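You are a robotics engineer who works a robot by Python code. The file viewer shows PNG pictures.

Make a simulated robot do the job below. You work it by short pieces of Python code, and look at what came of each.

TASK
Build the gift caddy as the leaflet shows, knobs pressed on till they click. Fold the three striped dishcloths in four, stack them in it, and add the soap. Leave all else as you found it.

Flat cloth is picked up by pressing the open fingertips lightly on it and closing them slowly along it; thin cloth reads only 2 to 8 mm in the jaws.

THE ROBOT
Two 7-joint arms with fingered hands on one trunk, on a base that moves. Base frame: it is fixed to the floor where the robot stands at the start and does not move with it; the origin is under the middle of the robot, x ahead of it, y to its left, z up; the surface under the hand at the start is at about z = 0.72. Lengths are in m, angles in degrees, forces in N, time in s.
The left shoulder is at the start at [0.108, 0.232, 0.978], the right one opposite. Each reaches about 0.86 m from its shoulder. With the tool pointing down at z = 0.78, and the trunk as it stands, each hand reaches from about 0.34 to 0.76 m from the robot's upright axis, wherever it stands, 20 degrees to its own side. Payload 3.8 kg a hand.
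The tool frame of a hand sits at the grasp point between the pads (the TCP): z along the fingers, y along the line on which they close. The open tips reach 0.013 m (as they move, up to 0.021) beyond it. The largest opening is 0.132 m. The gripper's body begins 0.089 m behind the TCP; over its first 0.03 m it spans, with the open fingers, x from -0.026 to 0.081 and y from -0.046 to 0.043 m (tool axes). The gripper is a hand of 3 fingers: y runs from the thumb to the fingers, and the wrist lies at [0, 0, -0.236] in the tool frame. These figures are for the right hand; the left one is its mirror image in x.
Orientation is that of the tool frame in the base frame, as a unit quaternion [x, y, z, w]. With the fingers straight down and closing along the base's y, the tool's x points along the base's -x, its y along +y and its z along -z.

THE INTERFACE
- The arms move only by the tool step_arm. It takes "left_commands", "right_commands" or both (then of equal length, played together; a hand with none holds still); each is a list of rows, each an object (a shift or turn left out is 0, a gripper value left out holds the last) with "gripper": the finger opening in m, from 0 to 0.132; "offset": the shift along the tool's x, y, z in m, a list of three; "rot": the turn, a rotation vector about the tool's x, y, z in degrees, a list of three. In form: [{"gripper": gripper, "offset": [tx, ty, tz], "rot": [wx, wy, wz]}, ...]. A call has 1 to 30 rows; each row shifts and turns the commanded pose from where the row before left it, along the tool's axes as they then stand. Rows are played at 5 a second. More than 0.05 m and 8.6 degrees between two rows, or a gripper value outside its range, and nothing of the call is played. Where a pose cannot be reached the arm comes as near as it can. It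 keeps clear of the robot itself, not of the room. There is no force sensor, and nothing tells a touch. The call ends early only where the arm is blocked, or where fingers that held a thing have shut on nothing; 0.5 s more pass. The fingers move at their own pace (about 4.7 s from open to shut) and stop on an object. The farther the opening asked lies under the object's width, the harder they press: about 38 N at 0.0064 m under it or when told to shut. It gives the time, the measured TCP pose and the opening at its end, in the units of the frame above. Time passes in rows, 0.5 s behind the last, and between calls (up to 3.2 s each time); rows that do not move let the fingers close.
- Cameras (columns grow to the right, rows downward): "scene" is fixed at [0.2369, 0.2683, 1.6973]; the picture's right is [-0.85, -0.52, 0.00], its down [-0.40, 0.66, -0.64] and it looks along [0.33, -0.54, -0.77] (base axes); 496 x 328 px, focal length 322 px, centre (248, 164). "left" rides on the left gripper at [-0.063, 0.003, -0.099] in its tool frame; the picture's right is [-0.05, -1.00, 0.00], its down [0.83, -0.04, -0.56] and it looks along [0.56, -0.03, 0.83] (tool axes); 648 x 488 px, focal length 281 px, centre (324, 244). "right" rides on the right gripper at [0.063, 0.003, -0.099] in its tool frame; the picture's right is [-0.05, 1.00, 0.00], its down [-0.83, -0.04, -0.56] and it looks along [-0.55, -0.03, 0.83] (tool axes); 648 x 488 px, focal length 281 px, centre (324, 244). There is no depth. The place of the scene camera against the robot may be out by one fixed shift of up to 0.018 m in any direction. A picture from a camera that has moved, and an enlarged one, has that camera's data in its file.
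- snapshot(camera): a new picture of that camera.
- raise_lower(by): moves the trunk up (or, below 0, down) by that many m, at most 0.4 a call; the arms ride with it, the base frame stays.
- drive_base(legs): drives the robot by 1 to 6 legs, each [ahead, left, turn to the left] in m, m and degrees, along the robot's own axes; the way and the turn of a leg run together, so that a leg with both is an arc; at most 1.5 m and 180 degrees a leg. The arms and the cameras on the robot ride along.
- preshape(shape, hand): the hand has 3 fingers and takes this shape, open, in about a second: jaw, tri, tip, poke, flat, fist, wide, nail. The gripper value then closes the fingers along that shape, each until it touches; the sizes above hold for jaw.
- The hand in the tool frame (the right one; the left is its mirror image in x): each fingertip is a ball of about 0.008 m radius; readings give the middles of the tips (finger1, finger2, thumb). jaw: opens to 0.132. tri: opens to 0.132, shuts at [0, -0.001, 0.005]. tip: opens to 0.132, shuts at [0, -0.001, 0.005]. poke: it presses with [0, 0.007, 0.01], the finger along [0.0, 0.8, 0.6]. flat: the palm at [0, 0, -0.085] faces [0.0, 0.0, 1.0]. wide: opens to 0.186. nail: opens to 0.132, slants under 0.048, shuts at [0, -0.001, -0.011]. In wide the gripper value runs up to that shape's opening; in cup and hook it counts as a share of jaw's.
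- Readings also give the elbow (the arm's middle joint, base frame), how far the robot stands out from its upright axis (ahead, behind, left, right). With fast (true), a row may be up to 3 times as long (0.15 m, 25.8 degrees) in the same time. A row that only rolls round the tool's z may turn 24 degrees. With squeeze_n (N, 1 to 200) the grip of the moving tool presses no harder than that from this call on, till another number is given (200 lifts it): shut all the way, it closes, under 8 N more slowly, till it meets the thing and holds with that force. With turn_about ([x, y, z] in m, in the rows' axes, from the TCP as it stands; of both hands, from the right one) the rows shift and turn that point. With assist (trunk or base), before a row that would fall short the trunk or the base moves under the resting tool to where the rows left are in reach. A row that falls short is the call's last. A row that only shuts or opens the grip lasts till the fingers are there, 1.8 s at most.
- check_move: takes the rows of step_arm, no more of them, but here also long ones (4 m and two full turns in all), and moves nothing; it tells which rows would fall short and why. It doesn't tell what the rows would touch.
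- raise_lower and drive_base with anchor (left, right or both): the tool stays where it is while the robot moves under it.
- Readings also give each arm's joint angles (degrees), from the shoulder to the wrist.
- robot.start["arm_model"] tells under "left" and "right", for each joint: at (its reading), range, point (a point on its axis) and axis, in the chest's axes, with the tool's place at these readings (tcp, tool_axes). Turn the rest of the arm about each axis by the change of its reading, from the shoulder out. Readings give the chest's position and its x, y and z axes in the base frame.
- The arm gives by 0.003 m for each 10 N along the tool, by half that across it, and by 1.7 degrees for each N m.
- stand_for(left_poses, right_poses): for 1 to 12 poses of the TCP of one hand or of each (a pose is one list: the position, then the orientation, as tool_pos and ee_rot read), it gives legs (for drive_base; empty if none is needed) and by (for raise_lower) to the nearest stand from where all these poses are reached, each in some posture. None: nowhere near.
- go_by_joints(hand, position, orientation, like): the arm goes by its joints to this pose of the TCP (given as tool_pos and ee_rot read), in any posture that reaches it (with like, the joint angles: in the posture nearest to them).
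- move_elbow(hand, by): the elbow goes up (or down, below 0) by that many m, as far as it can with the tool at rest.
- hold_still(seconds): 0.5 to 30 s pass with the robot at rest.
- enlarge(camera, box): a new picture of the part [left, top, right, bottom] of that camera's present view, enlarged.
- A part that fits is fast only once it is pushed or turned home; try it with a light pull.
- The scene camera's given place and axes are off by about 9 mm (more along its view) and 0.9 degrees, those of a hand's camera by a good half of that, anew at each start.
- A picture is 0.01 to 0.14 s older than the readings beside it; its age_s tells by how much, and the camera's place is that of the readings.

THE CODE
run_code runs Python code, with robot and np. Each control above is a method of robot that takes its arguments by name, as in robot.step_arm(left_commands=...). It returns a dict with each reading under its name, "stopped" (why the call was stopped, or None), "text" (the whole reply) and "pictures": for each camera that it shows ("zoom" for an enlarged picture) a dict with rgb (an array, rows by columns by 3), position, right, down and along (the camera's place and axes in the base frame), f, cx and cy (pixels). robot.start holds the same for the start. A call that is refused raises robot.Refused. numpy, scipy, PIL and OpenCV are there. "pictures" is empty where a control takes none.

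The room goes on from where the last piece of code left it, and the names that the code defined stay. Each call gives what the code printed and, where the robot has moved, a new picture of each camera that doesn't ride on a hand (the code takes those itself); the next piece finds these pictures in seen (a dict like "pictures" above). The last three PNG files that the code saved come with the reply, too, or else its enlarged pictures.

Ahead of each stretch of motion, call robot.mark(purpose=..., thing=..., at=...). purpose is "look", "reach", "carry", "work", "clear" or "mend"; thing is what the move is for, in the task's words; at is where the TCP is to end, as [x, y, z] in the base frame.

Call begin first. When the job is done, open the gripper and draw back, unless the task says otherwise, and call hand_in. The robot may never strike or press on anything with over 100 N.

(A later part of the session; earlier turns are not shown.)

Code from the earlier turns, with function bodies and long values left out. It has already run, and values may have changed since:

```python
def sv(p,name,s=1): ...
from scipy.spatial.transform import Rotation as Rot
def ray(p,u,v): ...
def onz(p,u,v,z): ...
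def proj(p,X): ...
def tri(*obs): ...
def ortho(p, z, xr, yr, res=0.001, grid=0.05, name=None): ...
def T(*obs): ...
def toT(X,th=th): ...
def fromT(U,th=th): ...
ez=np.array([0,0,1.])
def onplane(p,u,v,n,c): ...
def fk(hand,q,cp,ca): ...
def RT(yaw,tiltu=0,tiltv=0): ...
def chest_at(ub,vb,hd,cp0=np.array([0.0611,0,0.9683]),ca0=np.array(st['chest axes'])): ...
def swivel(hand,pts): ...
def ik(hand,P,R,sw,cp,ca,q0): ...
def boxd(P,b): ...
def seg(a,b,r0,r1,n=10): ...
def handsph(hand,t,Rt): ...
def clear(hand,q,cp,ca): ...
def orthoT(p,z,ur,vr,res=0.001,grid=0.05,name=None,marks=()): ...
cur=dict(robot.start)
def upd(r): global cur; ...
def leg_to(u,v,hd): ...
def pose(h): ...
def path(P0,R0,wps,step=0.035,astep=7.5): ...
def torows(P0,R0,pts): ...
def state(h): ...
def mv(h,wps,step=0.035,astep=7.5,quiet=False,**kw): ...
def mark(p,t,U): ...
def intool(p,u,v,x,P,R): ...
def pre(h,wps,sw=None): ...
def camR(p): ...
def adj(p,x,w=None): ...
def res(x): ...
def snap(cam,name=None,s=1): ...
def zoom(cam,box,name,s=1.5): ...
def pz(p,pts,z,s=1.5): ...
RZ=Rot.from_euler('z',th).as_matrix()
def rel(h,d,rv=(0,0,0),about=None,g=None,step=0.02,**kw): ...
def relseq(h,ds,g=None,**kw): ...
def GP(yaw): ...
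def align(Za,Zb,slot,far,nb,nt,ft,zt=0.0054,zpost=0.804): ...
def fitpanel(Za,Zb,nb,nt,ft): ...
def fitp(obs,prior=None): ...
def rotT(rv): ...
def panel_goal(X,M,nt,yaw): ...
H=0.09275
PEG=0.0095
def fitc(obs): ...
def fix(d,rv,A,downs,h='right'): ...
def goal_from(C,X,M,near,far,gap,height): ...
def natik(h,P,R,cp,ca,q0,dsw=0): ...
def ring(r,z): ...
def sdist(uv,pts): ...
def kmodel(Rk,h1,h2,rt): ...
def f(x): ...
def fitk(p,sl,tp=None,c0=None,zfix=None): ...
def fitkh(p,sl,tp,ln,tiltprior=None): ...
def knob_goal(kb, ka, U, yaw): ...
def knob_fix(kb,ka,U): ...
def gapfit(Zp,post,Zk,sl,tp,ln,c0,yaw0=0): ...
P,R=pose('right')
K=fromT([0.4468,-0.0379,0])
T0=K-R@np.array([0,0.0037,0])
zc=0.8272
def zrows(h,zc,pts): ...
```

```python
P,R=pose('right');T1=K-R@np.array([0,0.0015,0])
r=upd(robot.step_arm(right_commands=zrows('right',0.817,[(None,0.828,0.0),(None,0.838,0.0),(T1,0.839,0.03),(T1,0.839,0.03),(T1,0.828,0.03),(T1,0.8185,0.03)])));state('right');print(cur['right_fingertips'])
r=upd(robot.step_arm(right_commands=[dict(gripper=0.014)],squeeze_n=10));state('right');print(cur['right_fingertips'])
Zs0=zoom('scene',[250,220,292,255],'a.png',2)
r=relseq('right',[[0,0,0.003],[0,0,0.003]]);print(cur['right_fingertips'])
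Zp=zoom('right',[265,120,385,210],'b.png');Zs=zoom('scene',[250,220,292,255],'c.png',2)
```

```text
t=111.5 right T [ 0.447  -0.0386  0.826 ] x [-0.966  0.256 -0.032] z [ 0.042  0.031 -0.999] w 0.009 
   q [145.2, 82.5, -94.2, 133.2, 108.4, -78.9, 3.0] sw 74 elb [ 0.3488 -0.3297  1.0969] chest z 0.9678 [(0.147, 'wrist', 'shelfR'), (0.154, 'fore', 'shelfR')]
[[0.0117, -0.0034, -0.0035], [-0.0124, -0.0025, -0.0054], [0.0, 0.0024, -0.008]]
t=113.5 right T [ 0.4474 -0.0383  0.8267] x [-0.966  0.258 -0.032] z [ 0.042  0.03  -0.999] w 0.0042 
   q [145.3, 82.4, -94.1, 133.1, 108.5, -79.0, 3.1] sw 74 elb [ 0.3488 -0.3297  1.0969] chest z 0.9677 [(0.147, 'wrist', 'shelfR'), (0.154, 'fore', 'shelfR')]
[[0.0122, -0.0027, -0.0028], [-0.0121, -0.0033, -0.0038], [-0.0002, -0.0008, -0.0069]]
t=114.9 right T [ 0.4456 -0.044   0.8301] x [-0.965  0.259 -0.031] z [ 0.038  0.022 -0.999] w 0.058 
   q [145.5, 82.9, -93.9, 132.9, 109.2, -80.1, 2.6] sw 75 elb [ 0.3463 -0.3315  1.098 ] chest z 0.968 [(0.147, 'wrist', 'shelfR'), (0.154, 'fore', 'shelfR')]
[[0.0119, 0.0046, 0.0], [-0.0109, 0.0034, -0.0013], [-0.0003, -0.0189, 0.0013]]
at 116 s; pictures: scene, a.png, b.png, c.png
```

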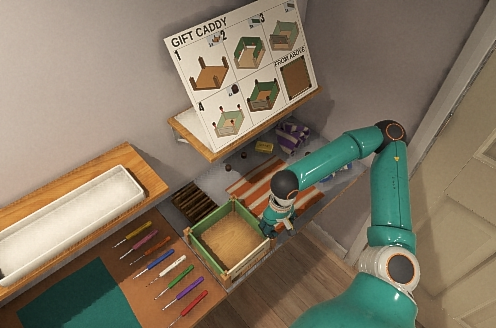

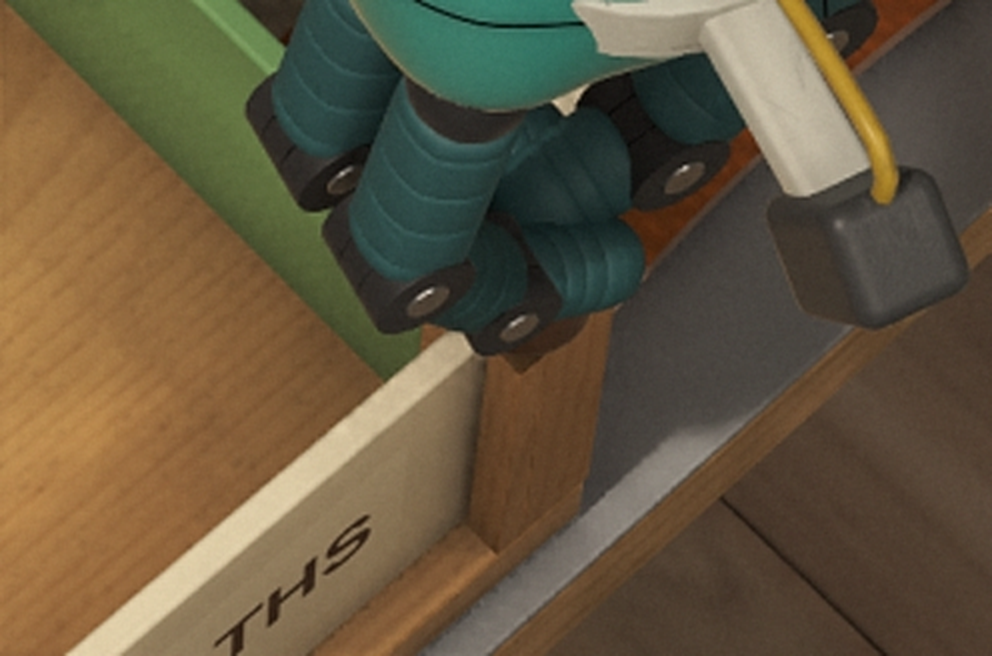

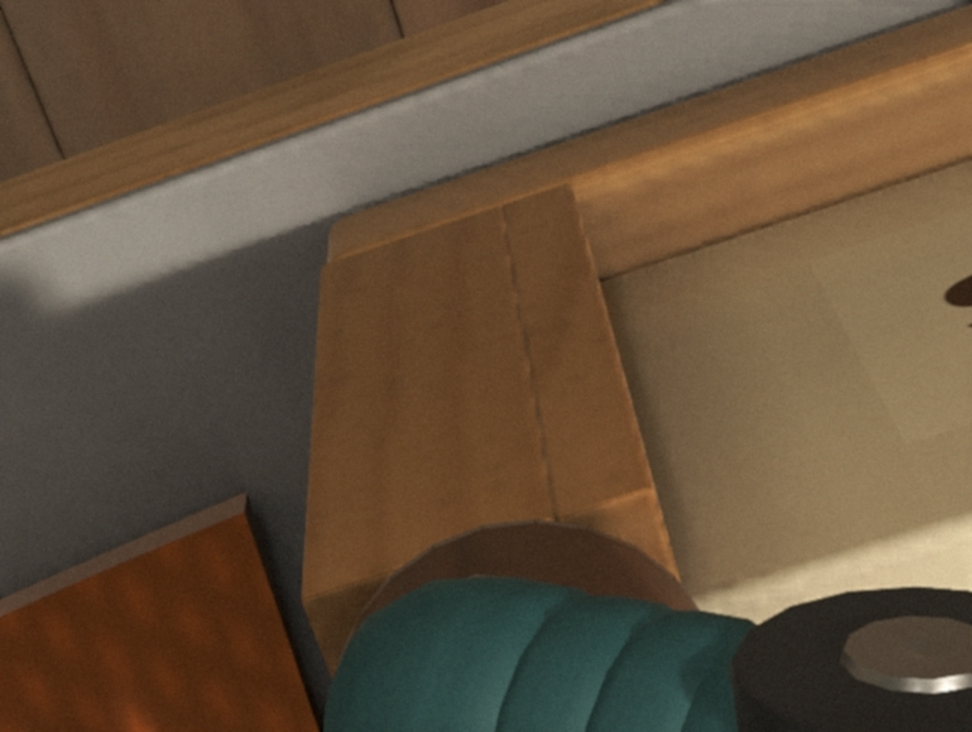

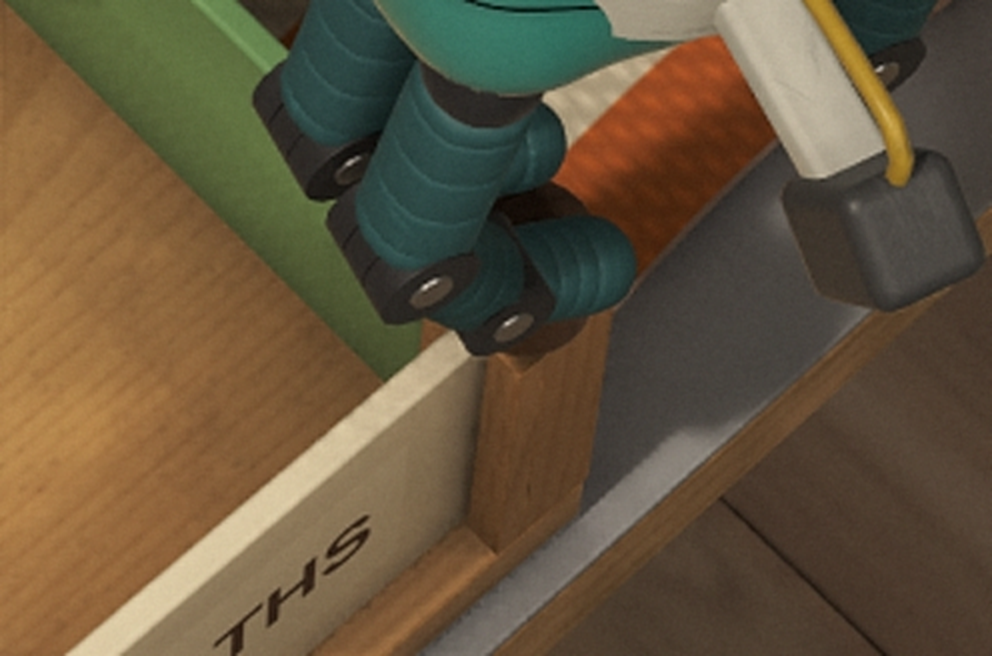

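```python
mark('mend','knob',[0.447,-0.04,0.845])
P,R=pose('right');T1=K-R@np.array([0,0.0015,0])
r=upd(robot.step_arm(right_commands=zrows('right',0.8245,[(None,0.835,0.03),(None,0.845,0.03),(None,0.845,0.03)]),squeeze_n=60));state('right');print(cur['right_fingertips'])
Zk=zoom('right',[245,150,407,272],'a.png');Zs=zoom('scene',[250,220,292,255],'c.png',2)
```

```text
t=116.7 right T [ 0.4462 -0.0396  0.8446] x [-0.966  0.256 -0.023] z [ 0.032  0.028 -0.999] w 0.0297 
   q [146.7, 82.7, -92.4, 131.8, 111.7, -81.7, 2.0] sw 75 elb [ 0.3458 -0.3296  1.1019] chest z 0.9677 [(0.145, 'wrist', 'shelfR'), (0.153, 'wrist', 'leaflet')]
[[0.0121, 0.0229, 0.0057], [-0.0121, 0.0229, 0.0047], [-0.0002, -0.0242, 0.0039]]
at 117 s; pictures: scene, a.png, c.png
```

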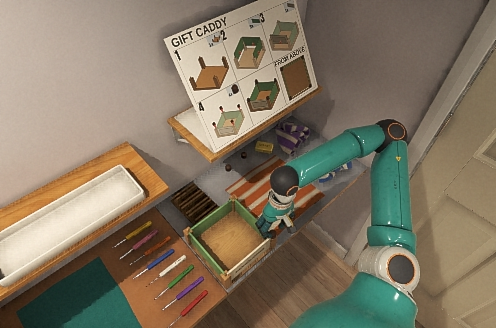

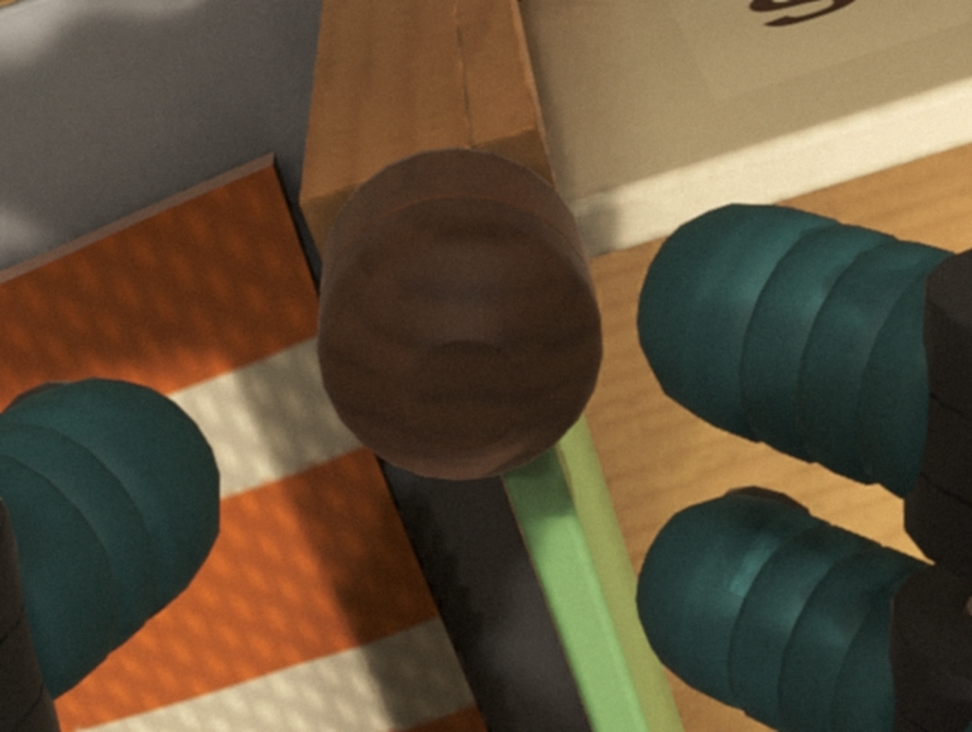

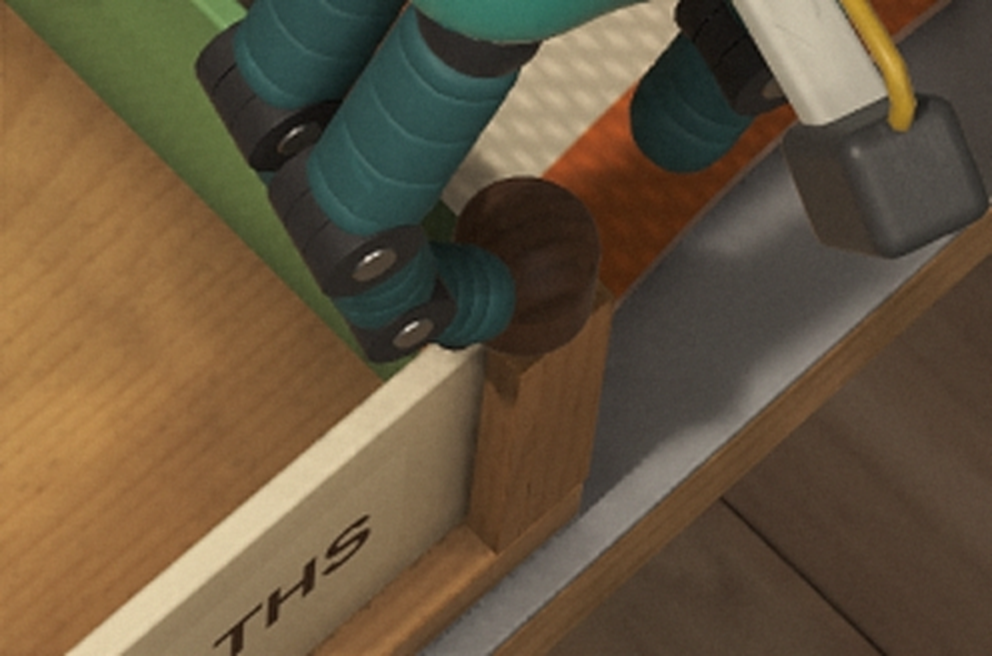

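```python
mark('work','knob',[0.447,-0.04,0.823])
r=upd(robot.step_arm(right_commands=zrows('right',0.845,[(T1,0.832,0.03),(T1,0.822,0.03),(T1,0.8175,0.03),(T1,0.8175,0.015)]),squeeze_n=12));state('right');print(cur['right_fingertips'])
Zs0=zoom('scene',[250,220,292,255],'a.png',2)
r=relseq('right',[[0,0,0.003],[0,0,0.003]]);print(cur['right_fingertips'])
Zp=zoom('right',[245,130,407,252],'b.png');Zs=zoom('scene',[250,220,292,255],'c.png',2)
```

```text
t=118.9 right T [ 0.4467 -0.0396  0.8167] x [-0.967  0.256 -0.022] z [ 0.03   0.026 -0.999] w 0.0199 
   q [144.7, 82.1, -95.7, 133.4, 107.5, -77.9, 3.1] sw 74 elb [ 0.3505 -0.3282  1.096 ] chest z 0.9687 [(0.145, 'wrist', 'shelfR'), (0.152, 'fore', 'shelfR')]
[[0.0117, 0.0162, 0.0046], [-0.0118, 0.0165, 0.0055], [0.0003, -0.0166, 0.0036]]
t=119.7 right T [ 0.4466 -0.0397  0.8222] x [-0.967  0.256 -0.022] z [ 0.03   0.026 -0.999] w 0.0171 
   q [145.2, 82.2, -95.2, 133.1, 108.3, -78.5, 2.9] sw 74 elb [ 0.3494 -0.3286  1.098 ] chest z 0.9687 [(0.145, 'wrist', 'shelfR'), (0.152, 'fore', 'shelfR')]
[[0.0118, 0.0138, 0.0042], [-0.0124, 0.0155, 0.0048], [-0.0007, -0.0146, 0.0029]]
at 120 s; pictures: scene, a.png, b.png, c.png
```

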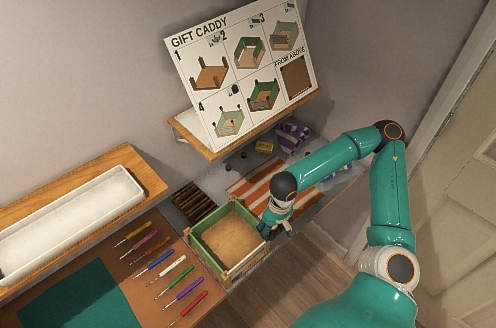

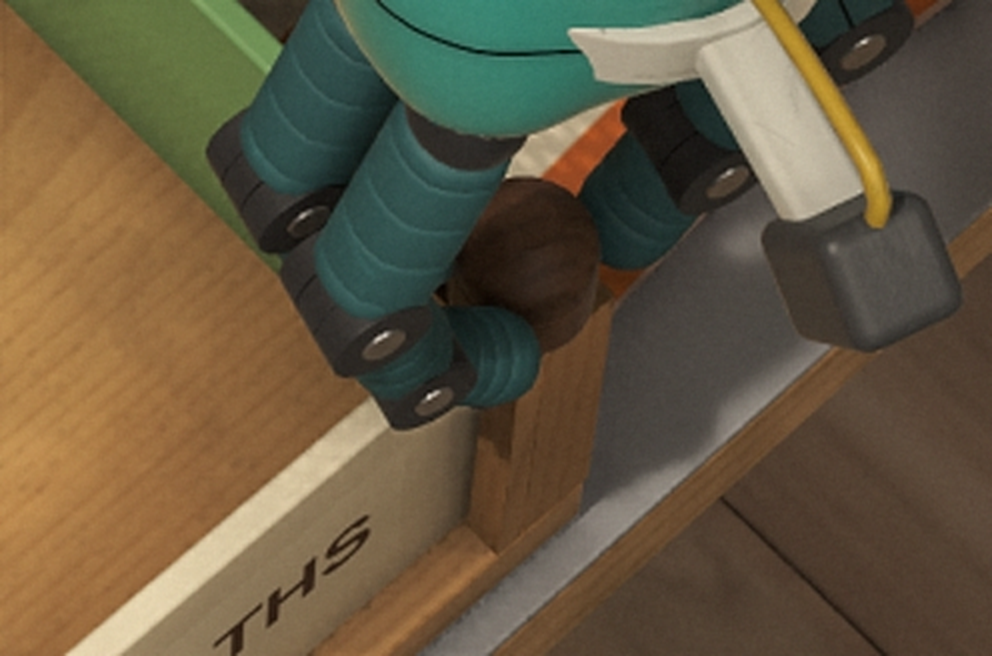

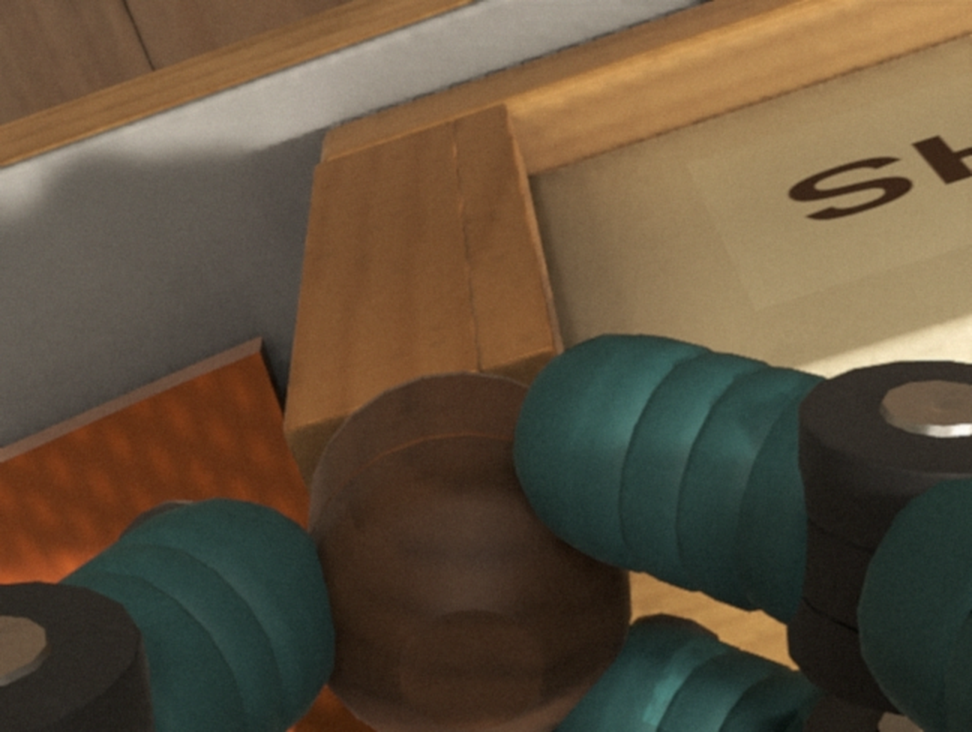

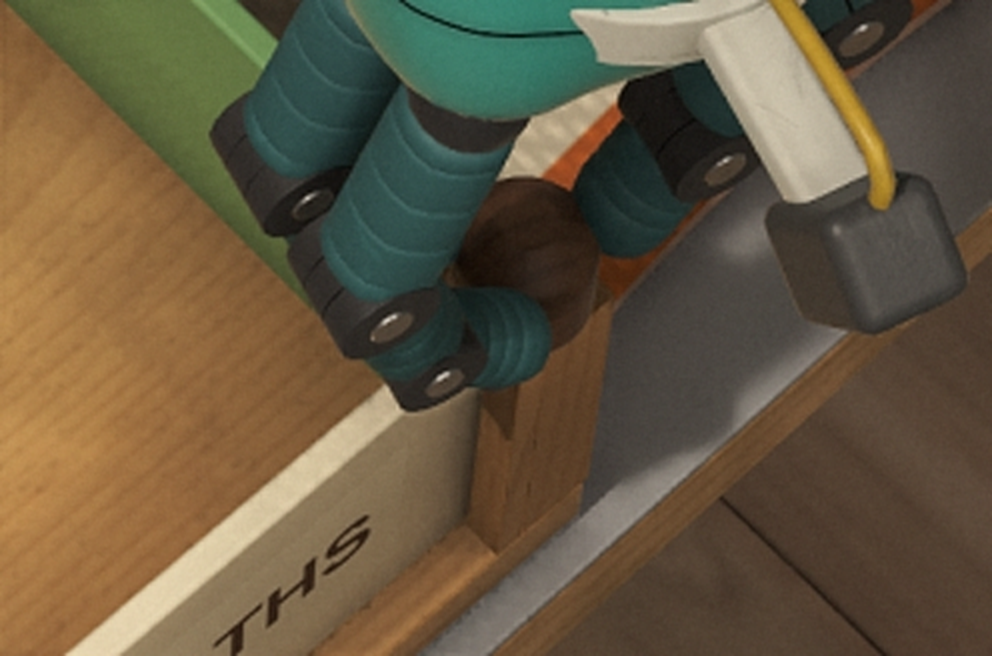

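```python
mark('clear','knob',[0.447,-0.04,0.855])
P,R=pose('right')
r=upd(robot.step_arm(right_commands=[dict(gripper=0.036)],squeeze_n=20))
mark('reach','knob',[0.625,-0.42,0.739])
W=[([0.447,-0.04,0.85],None,0.036,0.02),([0.47,-0.12,0.86],RT(170,6),0.036),([0.56,-0.33,0.82],RT(180,12),0.036),([0.605,-0.415,0.781],RT(180,12),0.036)]
pre('right',W+[([0.625,-0.42,0.739],RT(180,3),0.036)],sw=72)
r=mv('right',W,step=0.04)
R21=snap('right','r.png',1.5);Zk=zoom('right',[245,150,407,272],'a.png')
```

```text
ik [ 0.485  -0.155   0.8533] 0.01 5 [ 170.   99. -123.  127.  106.  -81.  -27.]
  ik [ 0.5    -0.19    0.8467] 0.01 7 [ 170.  103. -125.  124.  103.  -82.  -35.]
  ik [ 0.515 -0.225  0.84 ] 0.01 9 [ 170.  106. -127.  120.  100.  -82.  -43.]
  ik [ 0.53   -0.26    0.8333] 0.01 10 [ 170.  108. -129.  115.   98.  -81.  -52.]
  ik [ 0.545  -0.295   0.8267] 0.01 10 [ 170.  109. -132.  109.   98.  -79.  -60.]
  ik [ 0.56 -0.33  0.82] 0.01 9 [ 170.  110. -134.  102.   98.  -77.  -69.]
  ik [ 0.575  -0.3583  0.807 ] 0.01 4 [ 170.  107. -139.   96.  101.  -72.  -75.]
worst (0.022, 'wrist', 'shelfR', array([ 0.615 , -0.4175,  0.76  ])) end q [112.  91. -88.  64. 106. -78. -93.]
t=124.2 right T [ 0.604  -0.415   0.7803] x [-0.979  0.    -0.204] z [ 0.204  0.007 -0.979] w 0.0367 
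   q [130.6, 103.1, -105.3, 80.5, 106.3, -69.5, -88.0] sw 72 elb [ 0.2597 -0.3984  1.049 ] chest z 0.9683 [(0.035, 'wrist', 'shelfR'), (0.041, 'fore', 'shelfR')]
at 124 s; pictures: scene, r.png, a.png
```

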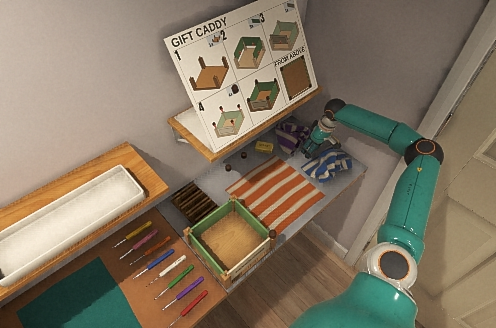

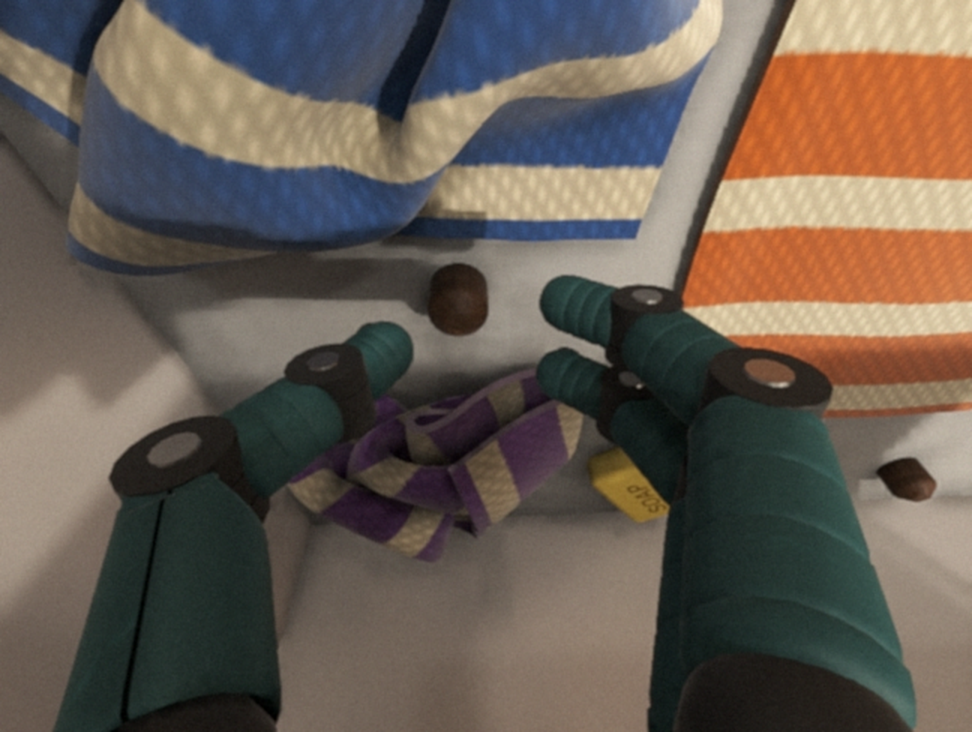

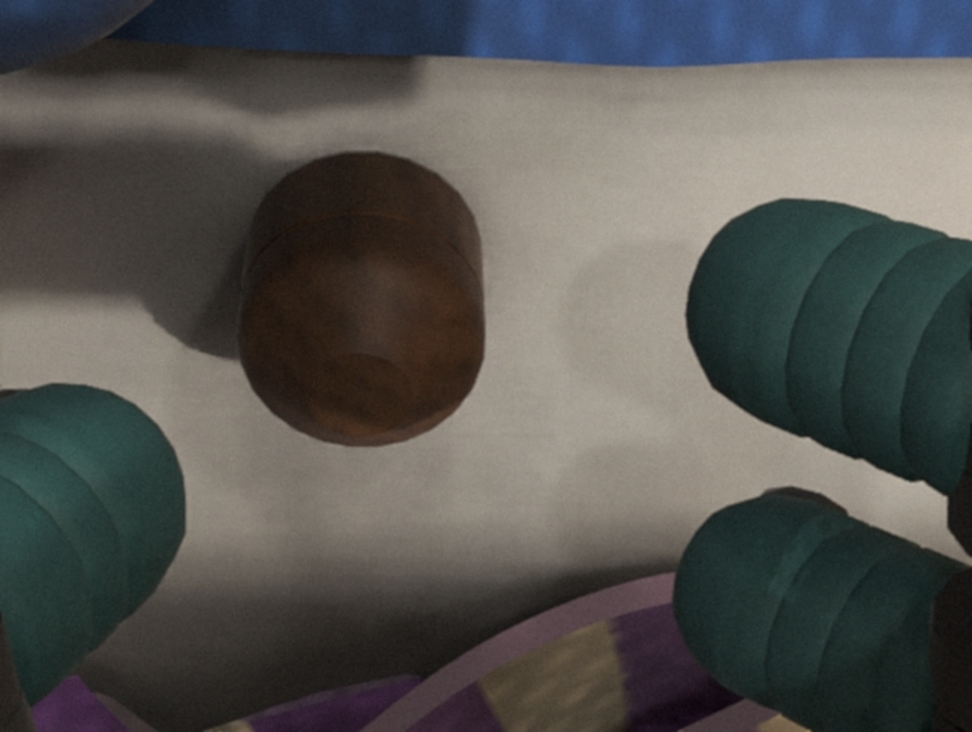

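```python
K4=fitk(Zk,[(362,151),(305,163),(262,200),(245,255),(239,330),(255,390),(305,433),(362,446),(420,436),(468,395),(485,335),(481,250),(462,198),(420,163)],None,[0.625,-0.42,0.725],0.7246)
def grasp_knob(K,tilt,hgt,via):
    R=RT(180,tilt);c=fromT([K[0],K[1],K[2]+hgt]);U=toT(c-R@np.array([0,0.0015,0.005]))
    W=[(U+via,R,0.036,0.02),(U+[0,0,0.008],R,0.032,0.015),(U,R,0.03),(U,R,0.024),(U,R,0.016)]
    r=mv('right',W,squeeze_n=20);print(U,cur['right_fingertips'])
grasp_knob(K4,3,0.0095,[-0.008,0,0.022])
Zk=zoom('right',[245,170,407,292],'a.png')
```

```text
knob [ 0.6194 -0.423   0.7245] rms 1.6
t=126.9 right T [ 0.6193 -0.4245  0.7394] x [-0.998  0.    -0.059] z [ 0.059 -0.002 -0.998] w 0.0171 
   q [123.7, 91.8, -106.0, 65.2, 111.6, -73.2, -94.2] sw 65 elb [ 0.3163 -0.3757  1.0341] chest z 0.9684 [(0.03, 'wrist', 'shelfR'), (0.035, 'fore', 'shelfR')]
[ 0.6191 -0.4245  0.739 ] [[0.0122, 0.0116, 0.0035], [-0.0113, 0.0169, 0.0045], [0.0004, -0.015, 0.0037]]
at 127 s; pictures: scene, a.png
```

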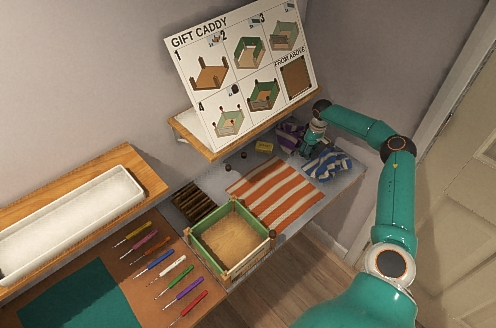

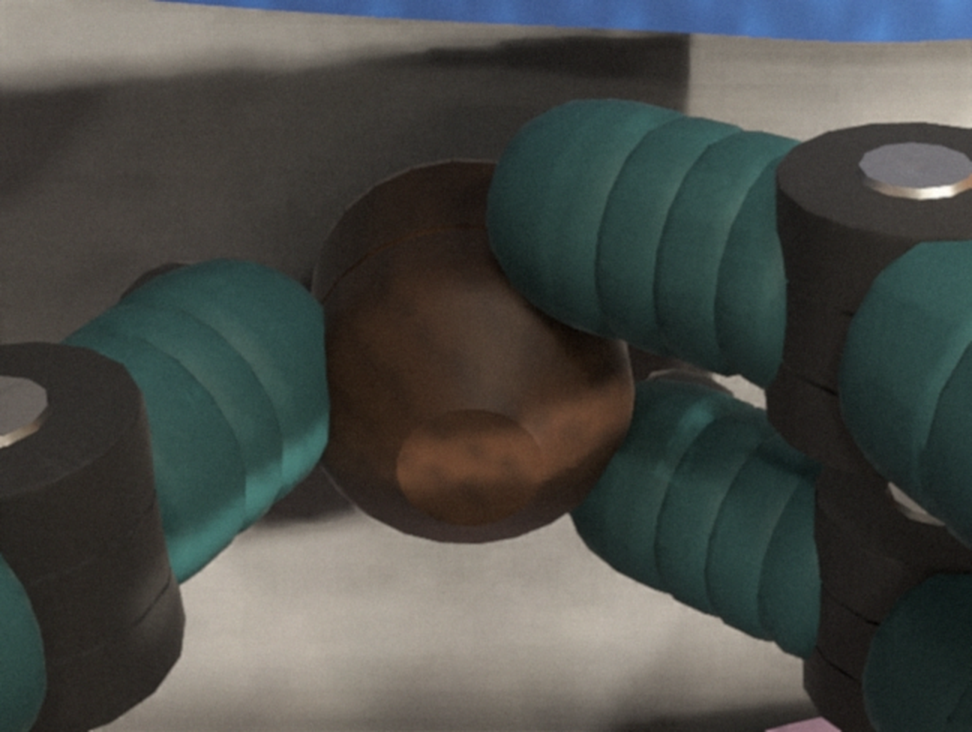

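```python
P,R=pose('right')
kb,ka=np.array([0.0005,0.002,0.015]),R.T@ez
U1,R1_=knob_goal(kb,ka,[0.447,0.1475,0.8135+0.008],165);print(U1)
mark('carry','knob',[0.447,0.146,0.819])
W=[([0.617,-0.424,0.753],RT(180,5),None,0.015),([0.606,-0.40,0.778],RT(180,12),None),([0.56,-0.30,0.825],RT(180,10),None),([0.50,-0.12,0.868],RT(172,5),None),([0.46,0.08,0.868],R1_,None),(U1+[0,-0.01,0.012],R1_,None),(U1,R1_,None)]
r=mv('right',W,step=0.045);print(cur['right_fingertips'])
R23=snap('right','r.png',1.5);Zk=zoom('right',[245,170,407,292],'a.png');Zp=zoom('right',[265,120,385,210],'b.png')
```

```text
[0.4461 0.1457 0.8365]
t=131.0 right T [0.4483 0.1464 0.8356] x [-0.964  0.261 -0.06 ] z [ 0.056 -0.021 -0.998] w 0.016 
   q [151.5, 44.8, -93.3, 113.6, 112.5, -76.6, 20.8] sw 64 elb [ 0.4334 -0.1405  1.1359] chest z 0.9686 [(0.148, 'upper', 'leaflet'), (0.148, 'wrist', 'shelfL')]
[[0.0123, 0.014, 0.004], [-0.0113, 0.0169, 0.0045], [-0.0005, -0.0168, 0.0029]]
at 131 s; pictures: scene, r.png, a.png, b.png
```

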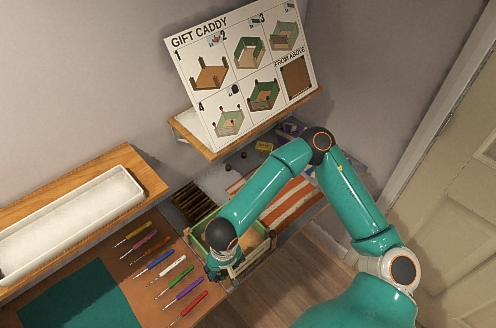

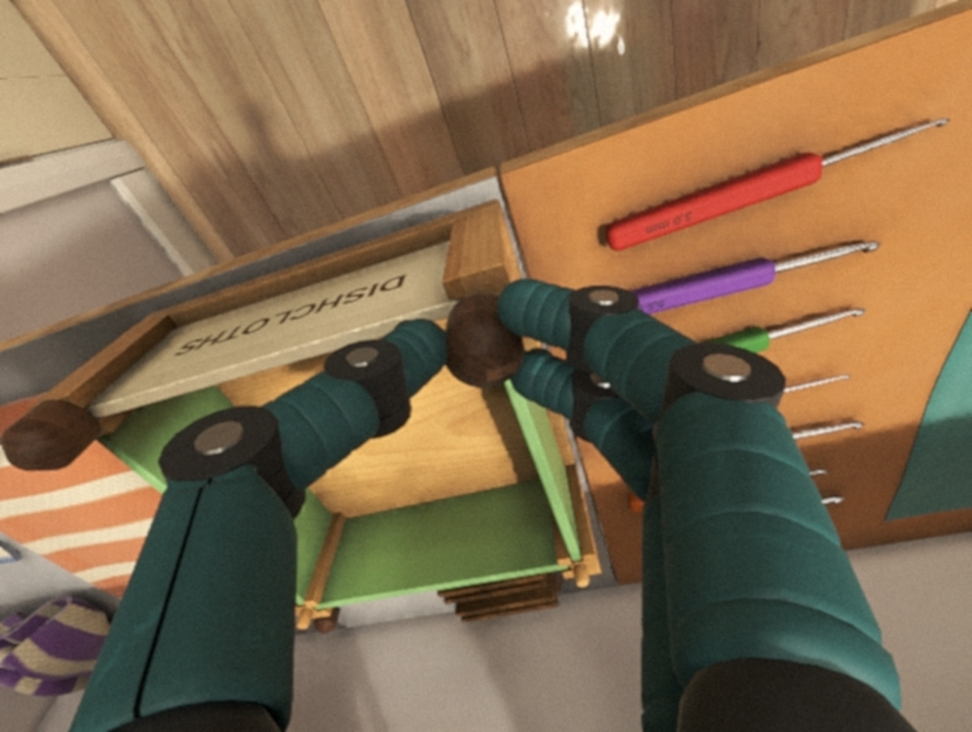

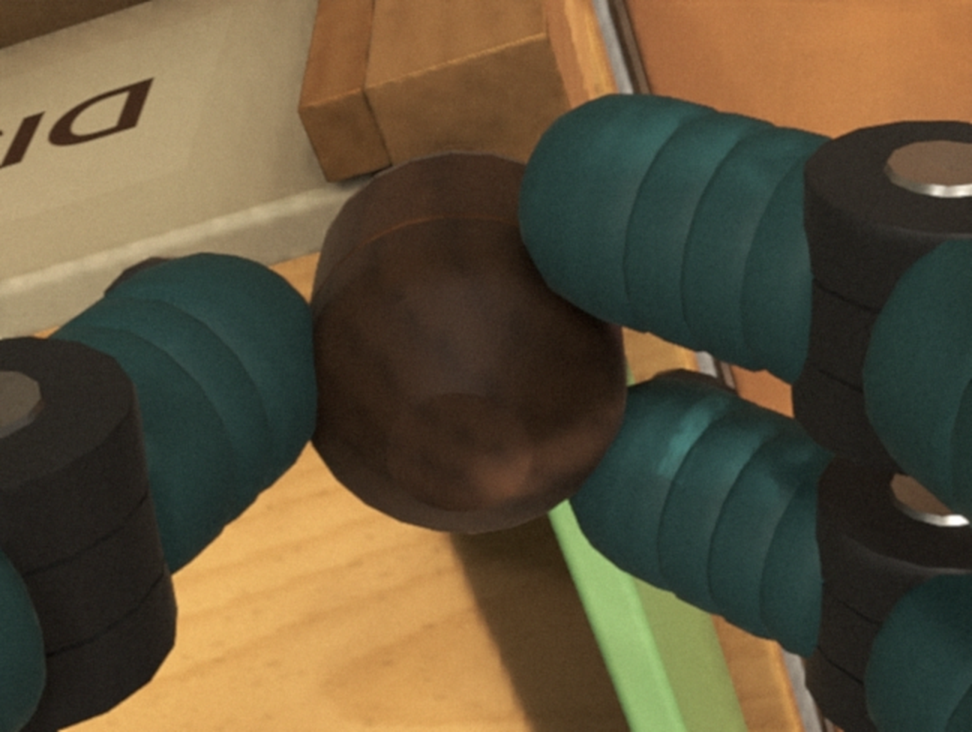

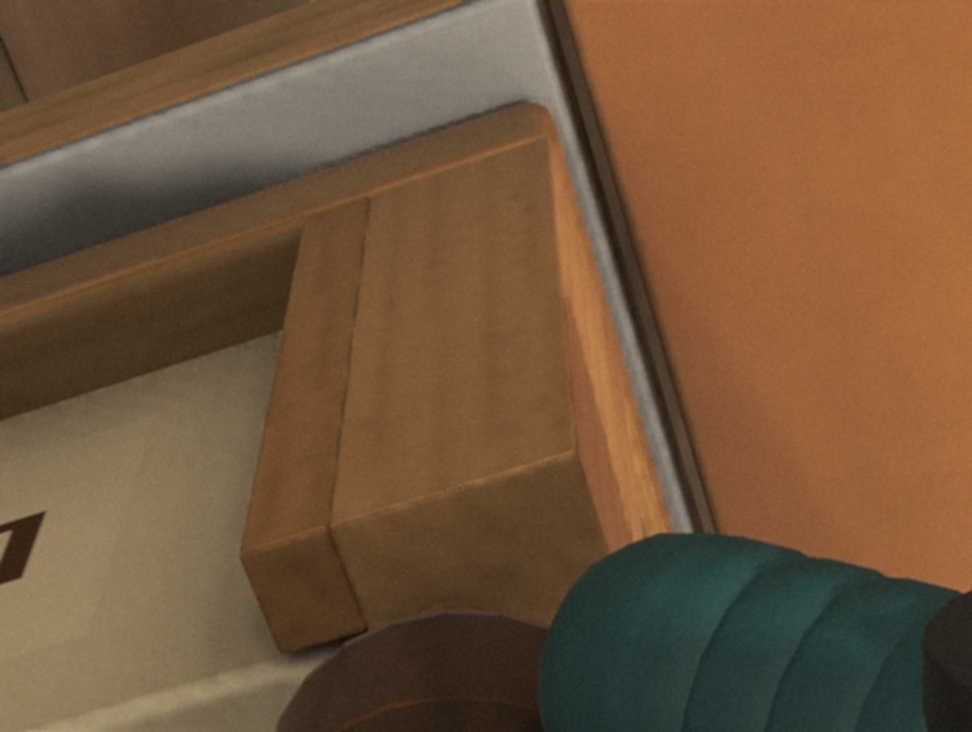

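```python
C=fitc([(Zp,(241,555),[-H-.011,H-.011,0]),(Zp,(330,527),[-H-.011,H-.0051,0]),(Zp,(577,452),[-H-.011,H+.011,0]),(Zp,(281,654),[-H-.0037,H-.011,0]),(Zp,(367,631),[-H-.0037,H-.0051,0]),(Zp,(306,217),[-H-.011,H-.011,-0.0665],2),(Zp,(548,136),[-H-.011,H+.011,-0.0665],2),(R23,(583,583),[H,H,PEG],1),(R23,(302,626),[H,-H,PEG],1.5)])
peg=C([-H,H,0]);print('post top centre',peg)
P,R=pose('right')
kb,ka=fitkh(Zk,[(460,153),(405,163),(355,192),(324,240),(311,300),(325,467),(385,516),(465,533),(540,516),(600,465),(626,385),(520,163)],[(398,455),(420,410),(468,393),(515,408),(538,450)],[(358,246),(405,225),(460,215)],R.T@ez)
P1,R1_=knob_fix(kb,ka,peg);print('seat',toT(P1),(RZ.T@Rot.from_matrix(R1_@R.T).as_rotvec(degrees=True)).round(1))
```

```text
caddy [0.5406 0.0545 0.8046] [-0.01 -0.15 -0.27] res [-1.2 -0.1 -1.3  0.9  1.1  0.3  0.4  0.6  1.  -1.9 -0.8  0.4  0.8  0.4
 -0.4 -0.7  0.5 -0.3 -0.1 -0.6]
post top centre [0.4483 0.1477 0.8044]
bottom in tool [0.0004 0.0014 0.0146] axis [-0.002  0.017 -1.   ] rms 1.9 world [0.4491 0.1475 0.8209] [-0.05   0.037  0.998]
seat [0.4482 0.146  0.819 ] [ 2.1  2.9 -0. ]
at 131 s; pictures: none, as the robot has not moved
```

```python
mark('work','knob',toT(P1))
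r=upd(robot.step_arm(right_commands=torows(P,R,[(P1+[0,0,z],R1_,None) for z in(0.013,0.0105,0.008,0.005,0.002,0)])));state('right');print(cur['right_fingertips'])
Zk=zoom('right',[245,170,407,292],'a.png');Zp=zoom('right',[265,120,385,210],'b.png')
```

```text
t=132.7 right T [0.4475 0.146  0.8209] x [-0.965  0.263 -0.   ] z [ 0.006  0.02  -1.   ] w 0.0165 
   q [148.3, 46.2, -93.0, 113.9, 112.3, -74.3, 19.3] sw 66 elb [ 0.4393 -0.1503  1.1212] chest z 0.9686 [(0.139, 'wrist', 'shelfL'), (0.142, 'upper', 'leaflet')]
[[0.0115, 0.0133, 0.0053], [-0.0113, 0.0169, 0.0045], [-0.0005, -0.0168, 0.0029]]
at 133 s; pictures: scene, a.png, b.png
```

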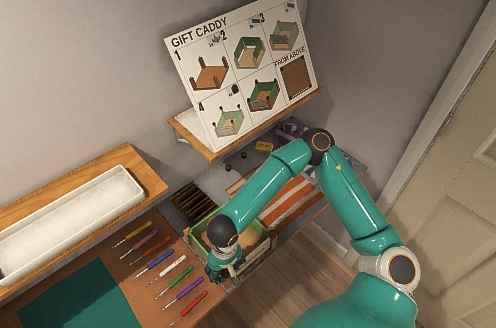

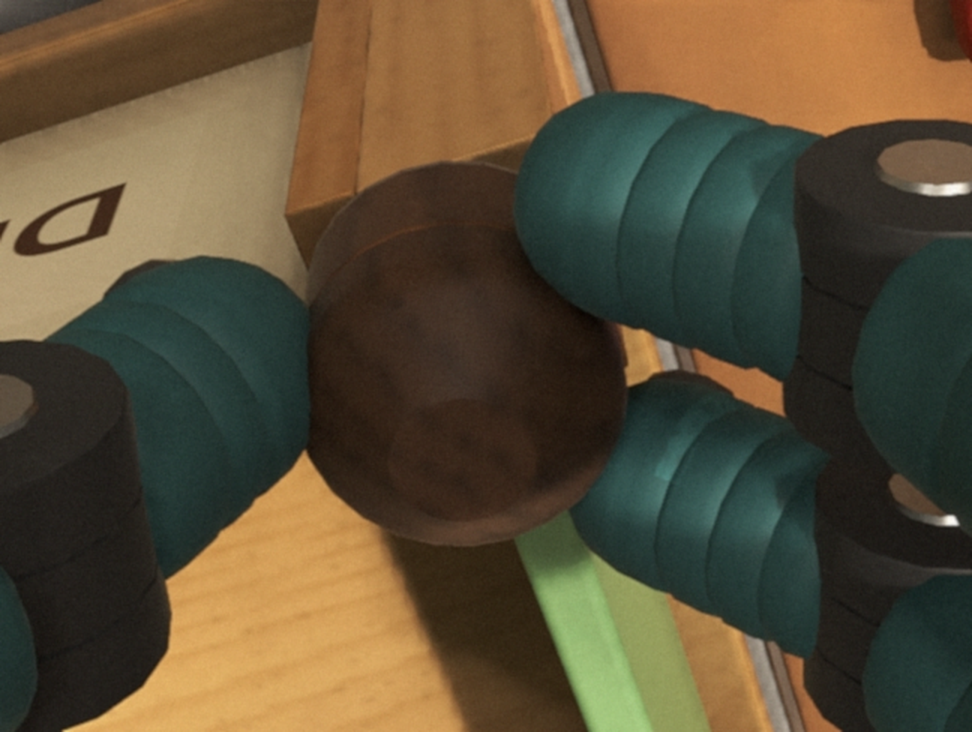

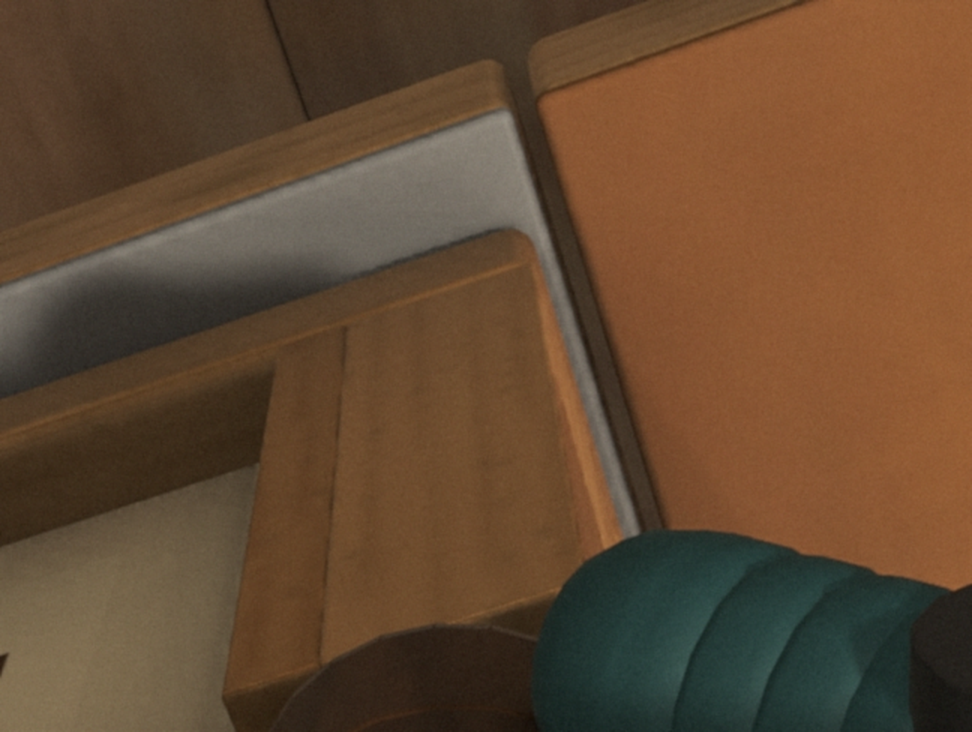

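```python
gapfit(Zp,[((223,696),[-.011,-.011,0]),((321,665),[-.011,-.0051,0]),((278,348),[-.011,-.011,-.0665]),((347,327),[-.011,-.0051,-.0665]),((533,263),[-.011,.011,-.0665])],Zk,[(455,161),(400,171),(350,200),(318,248),(306,310),(320,475),(380,527),(462,547),(540,527),(598,475),(626,395),(515,173)],[(388,465),(412,416),(462,398),(512,415),(537,460)],[(352,256),(400,234),(455,223)],[0.448,0.1477,0.8044])
r=upd(robot.step_arm(right_commands=zrows('right',0.819,[(None,z,0.012) for z in(0.8175,0.8155,0.813,0.813)]),squeeze_n=30));state('right');print(cur['right_fingertips'])
Zk=zoom('right',[245,170,407,292],'a.png');Zp=zoom('right',[265,120,385,210],'b.png');Zs=zoom('scene',[205,255,247,290],'c.png',2)
```

```text
post [0.4482 0.1473 0.8061] yaw -2.4 gap 0.0004 rms 3.6
t=134.0 right T [0.4477 0.1462 0.8199] x [-0.965  0.261 -0.004] z [ 0.01   0.022 -1.   ] w 0.0165 
   q [148.1, 46.3, -93.0, 114.1, 111.8, -74.0, 19.5] sw 66 elb [ 0.4406 -0.151   1.12  ] chest z 0.9684 [(0.14, 'wrist', 'shelfL'), (0.143, 'upper', 'leaflet')]
[[0.0116, 0.0112, 0.0025], [-0.0118, 0.0158, 0.0054], [-0.0005, -0.014, 0.003]]
at 134 s; pictures: scene, a.png, b.png, c.png
```

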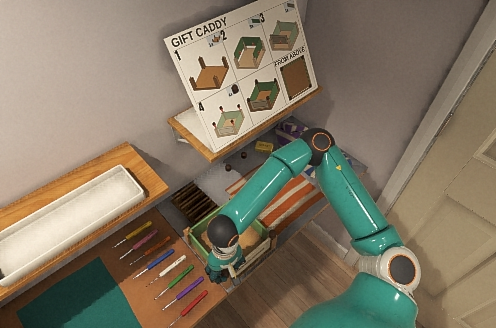

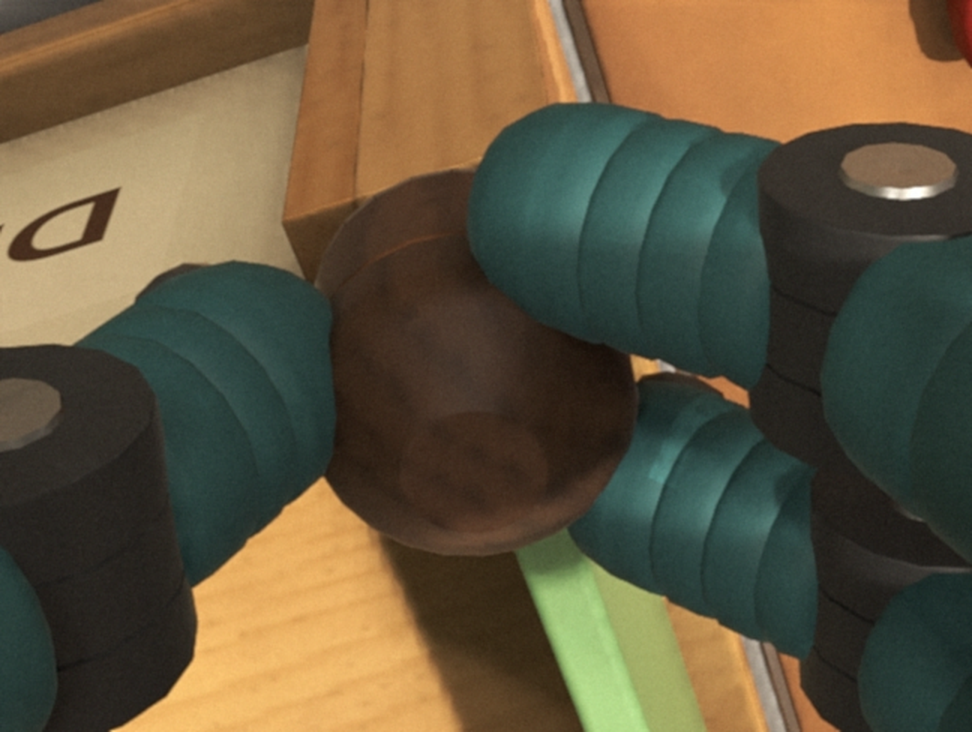

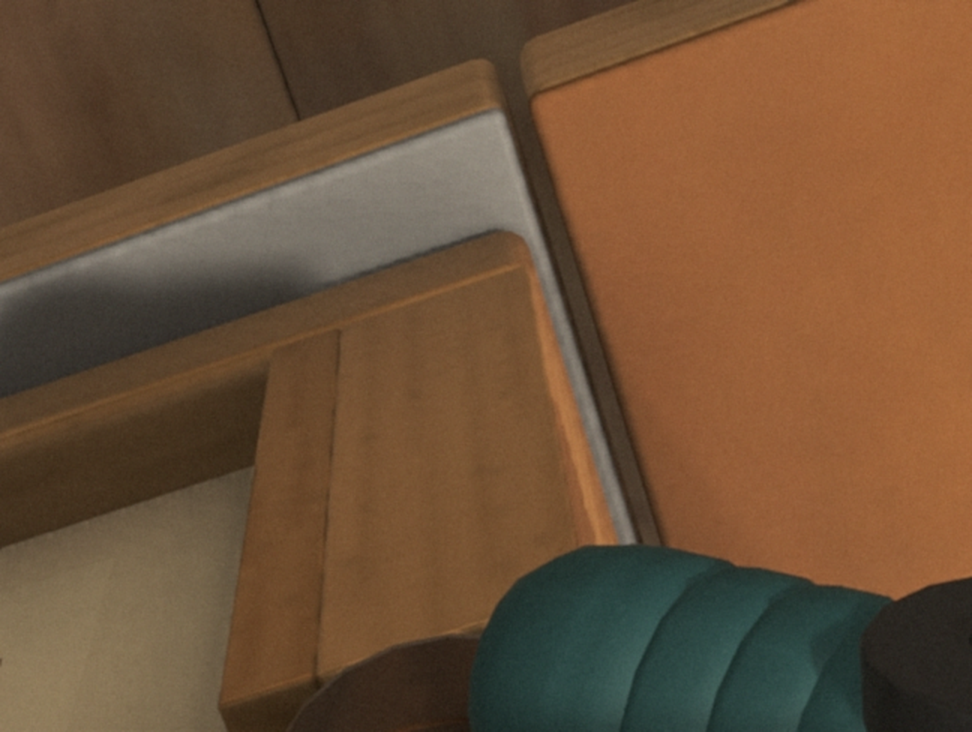

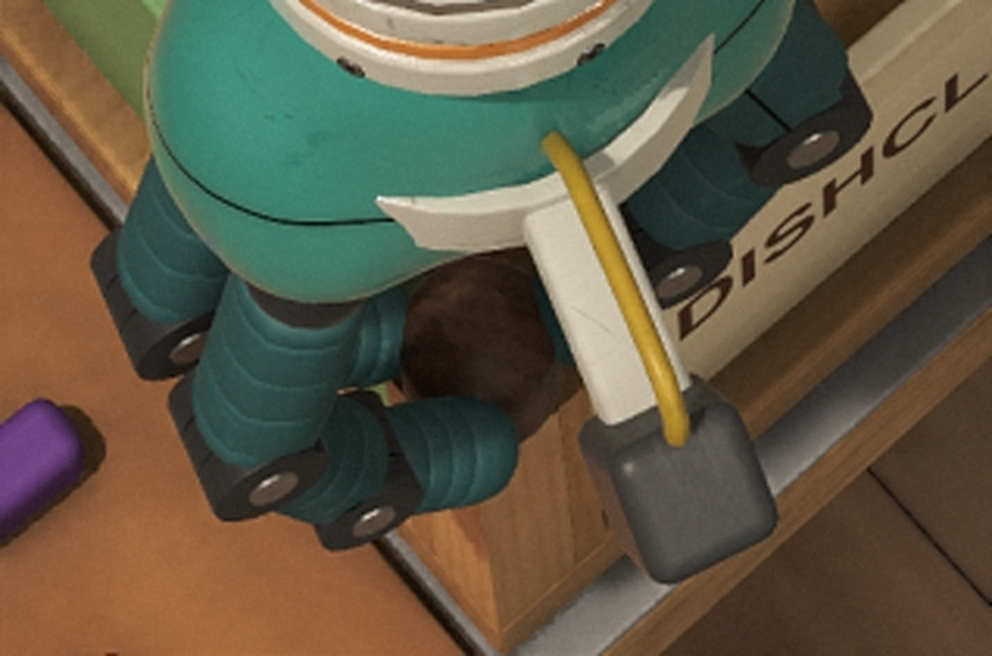

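```python
r=upd(robot.step_arm(right_commands=zrows('right',0.813,[(None,z,None) for z in(0.819,0.8225,0.8255)]),squeeze_n=20));state('right');print(cur['right_fingertips'])
Zk=zoom('right',[245,170,407,292],'a.png');Zp=zoom('right',[265,120,385,210],'b.png');Zs=zoom('scene',[205,255,247,290],'c.png',2)
```

```text
t=135.0 right T [0.4471 0.146  0.8248] x [-0.965  0.261 -0.001] z [ 0.006  0.018 -1.   ] w 0.0151 
   q [149.1, 46.3, -93.4, 113.7, 113.1, -74.2, 18.8] sw 65 elb [ 0.4374 -0.151   1.1259] chest z 0.969 [(0.139, 'wrist', 'shelfL'), (0.144, 'upper', 'leaflet')]
[[0.0122, 0.012, 0.0051], [-0.0118, 0.0158, 0.0054], [0.0004, -0.0151, 0.0029]]
at 135 s; pictures: scene, a.png, b.png, c.png
```

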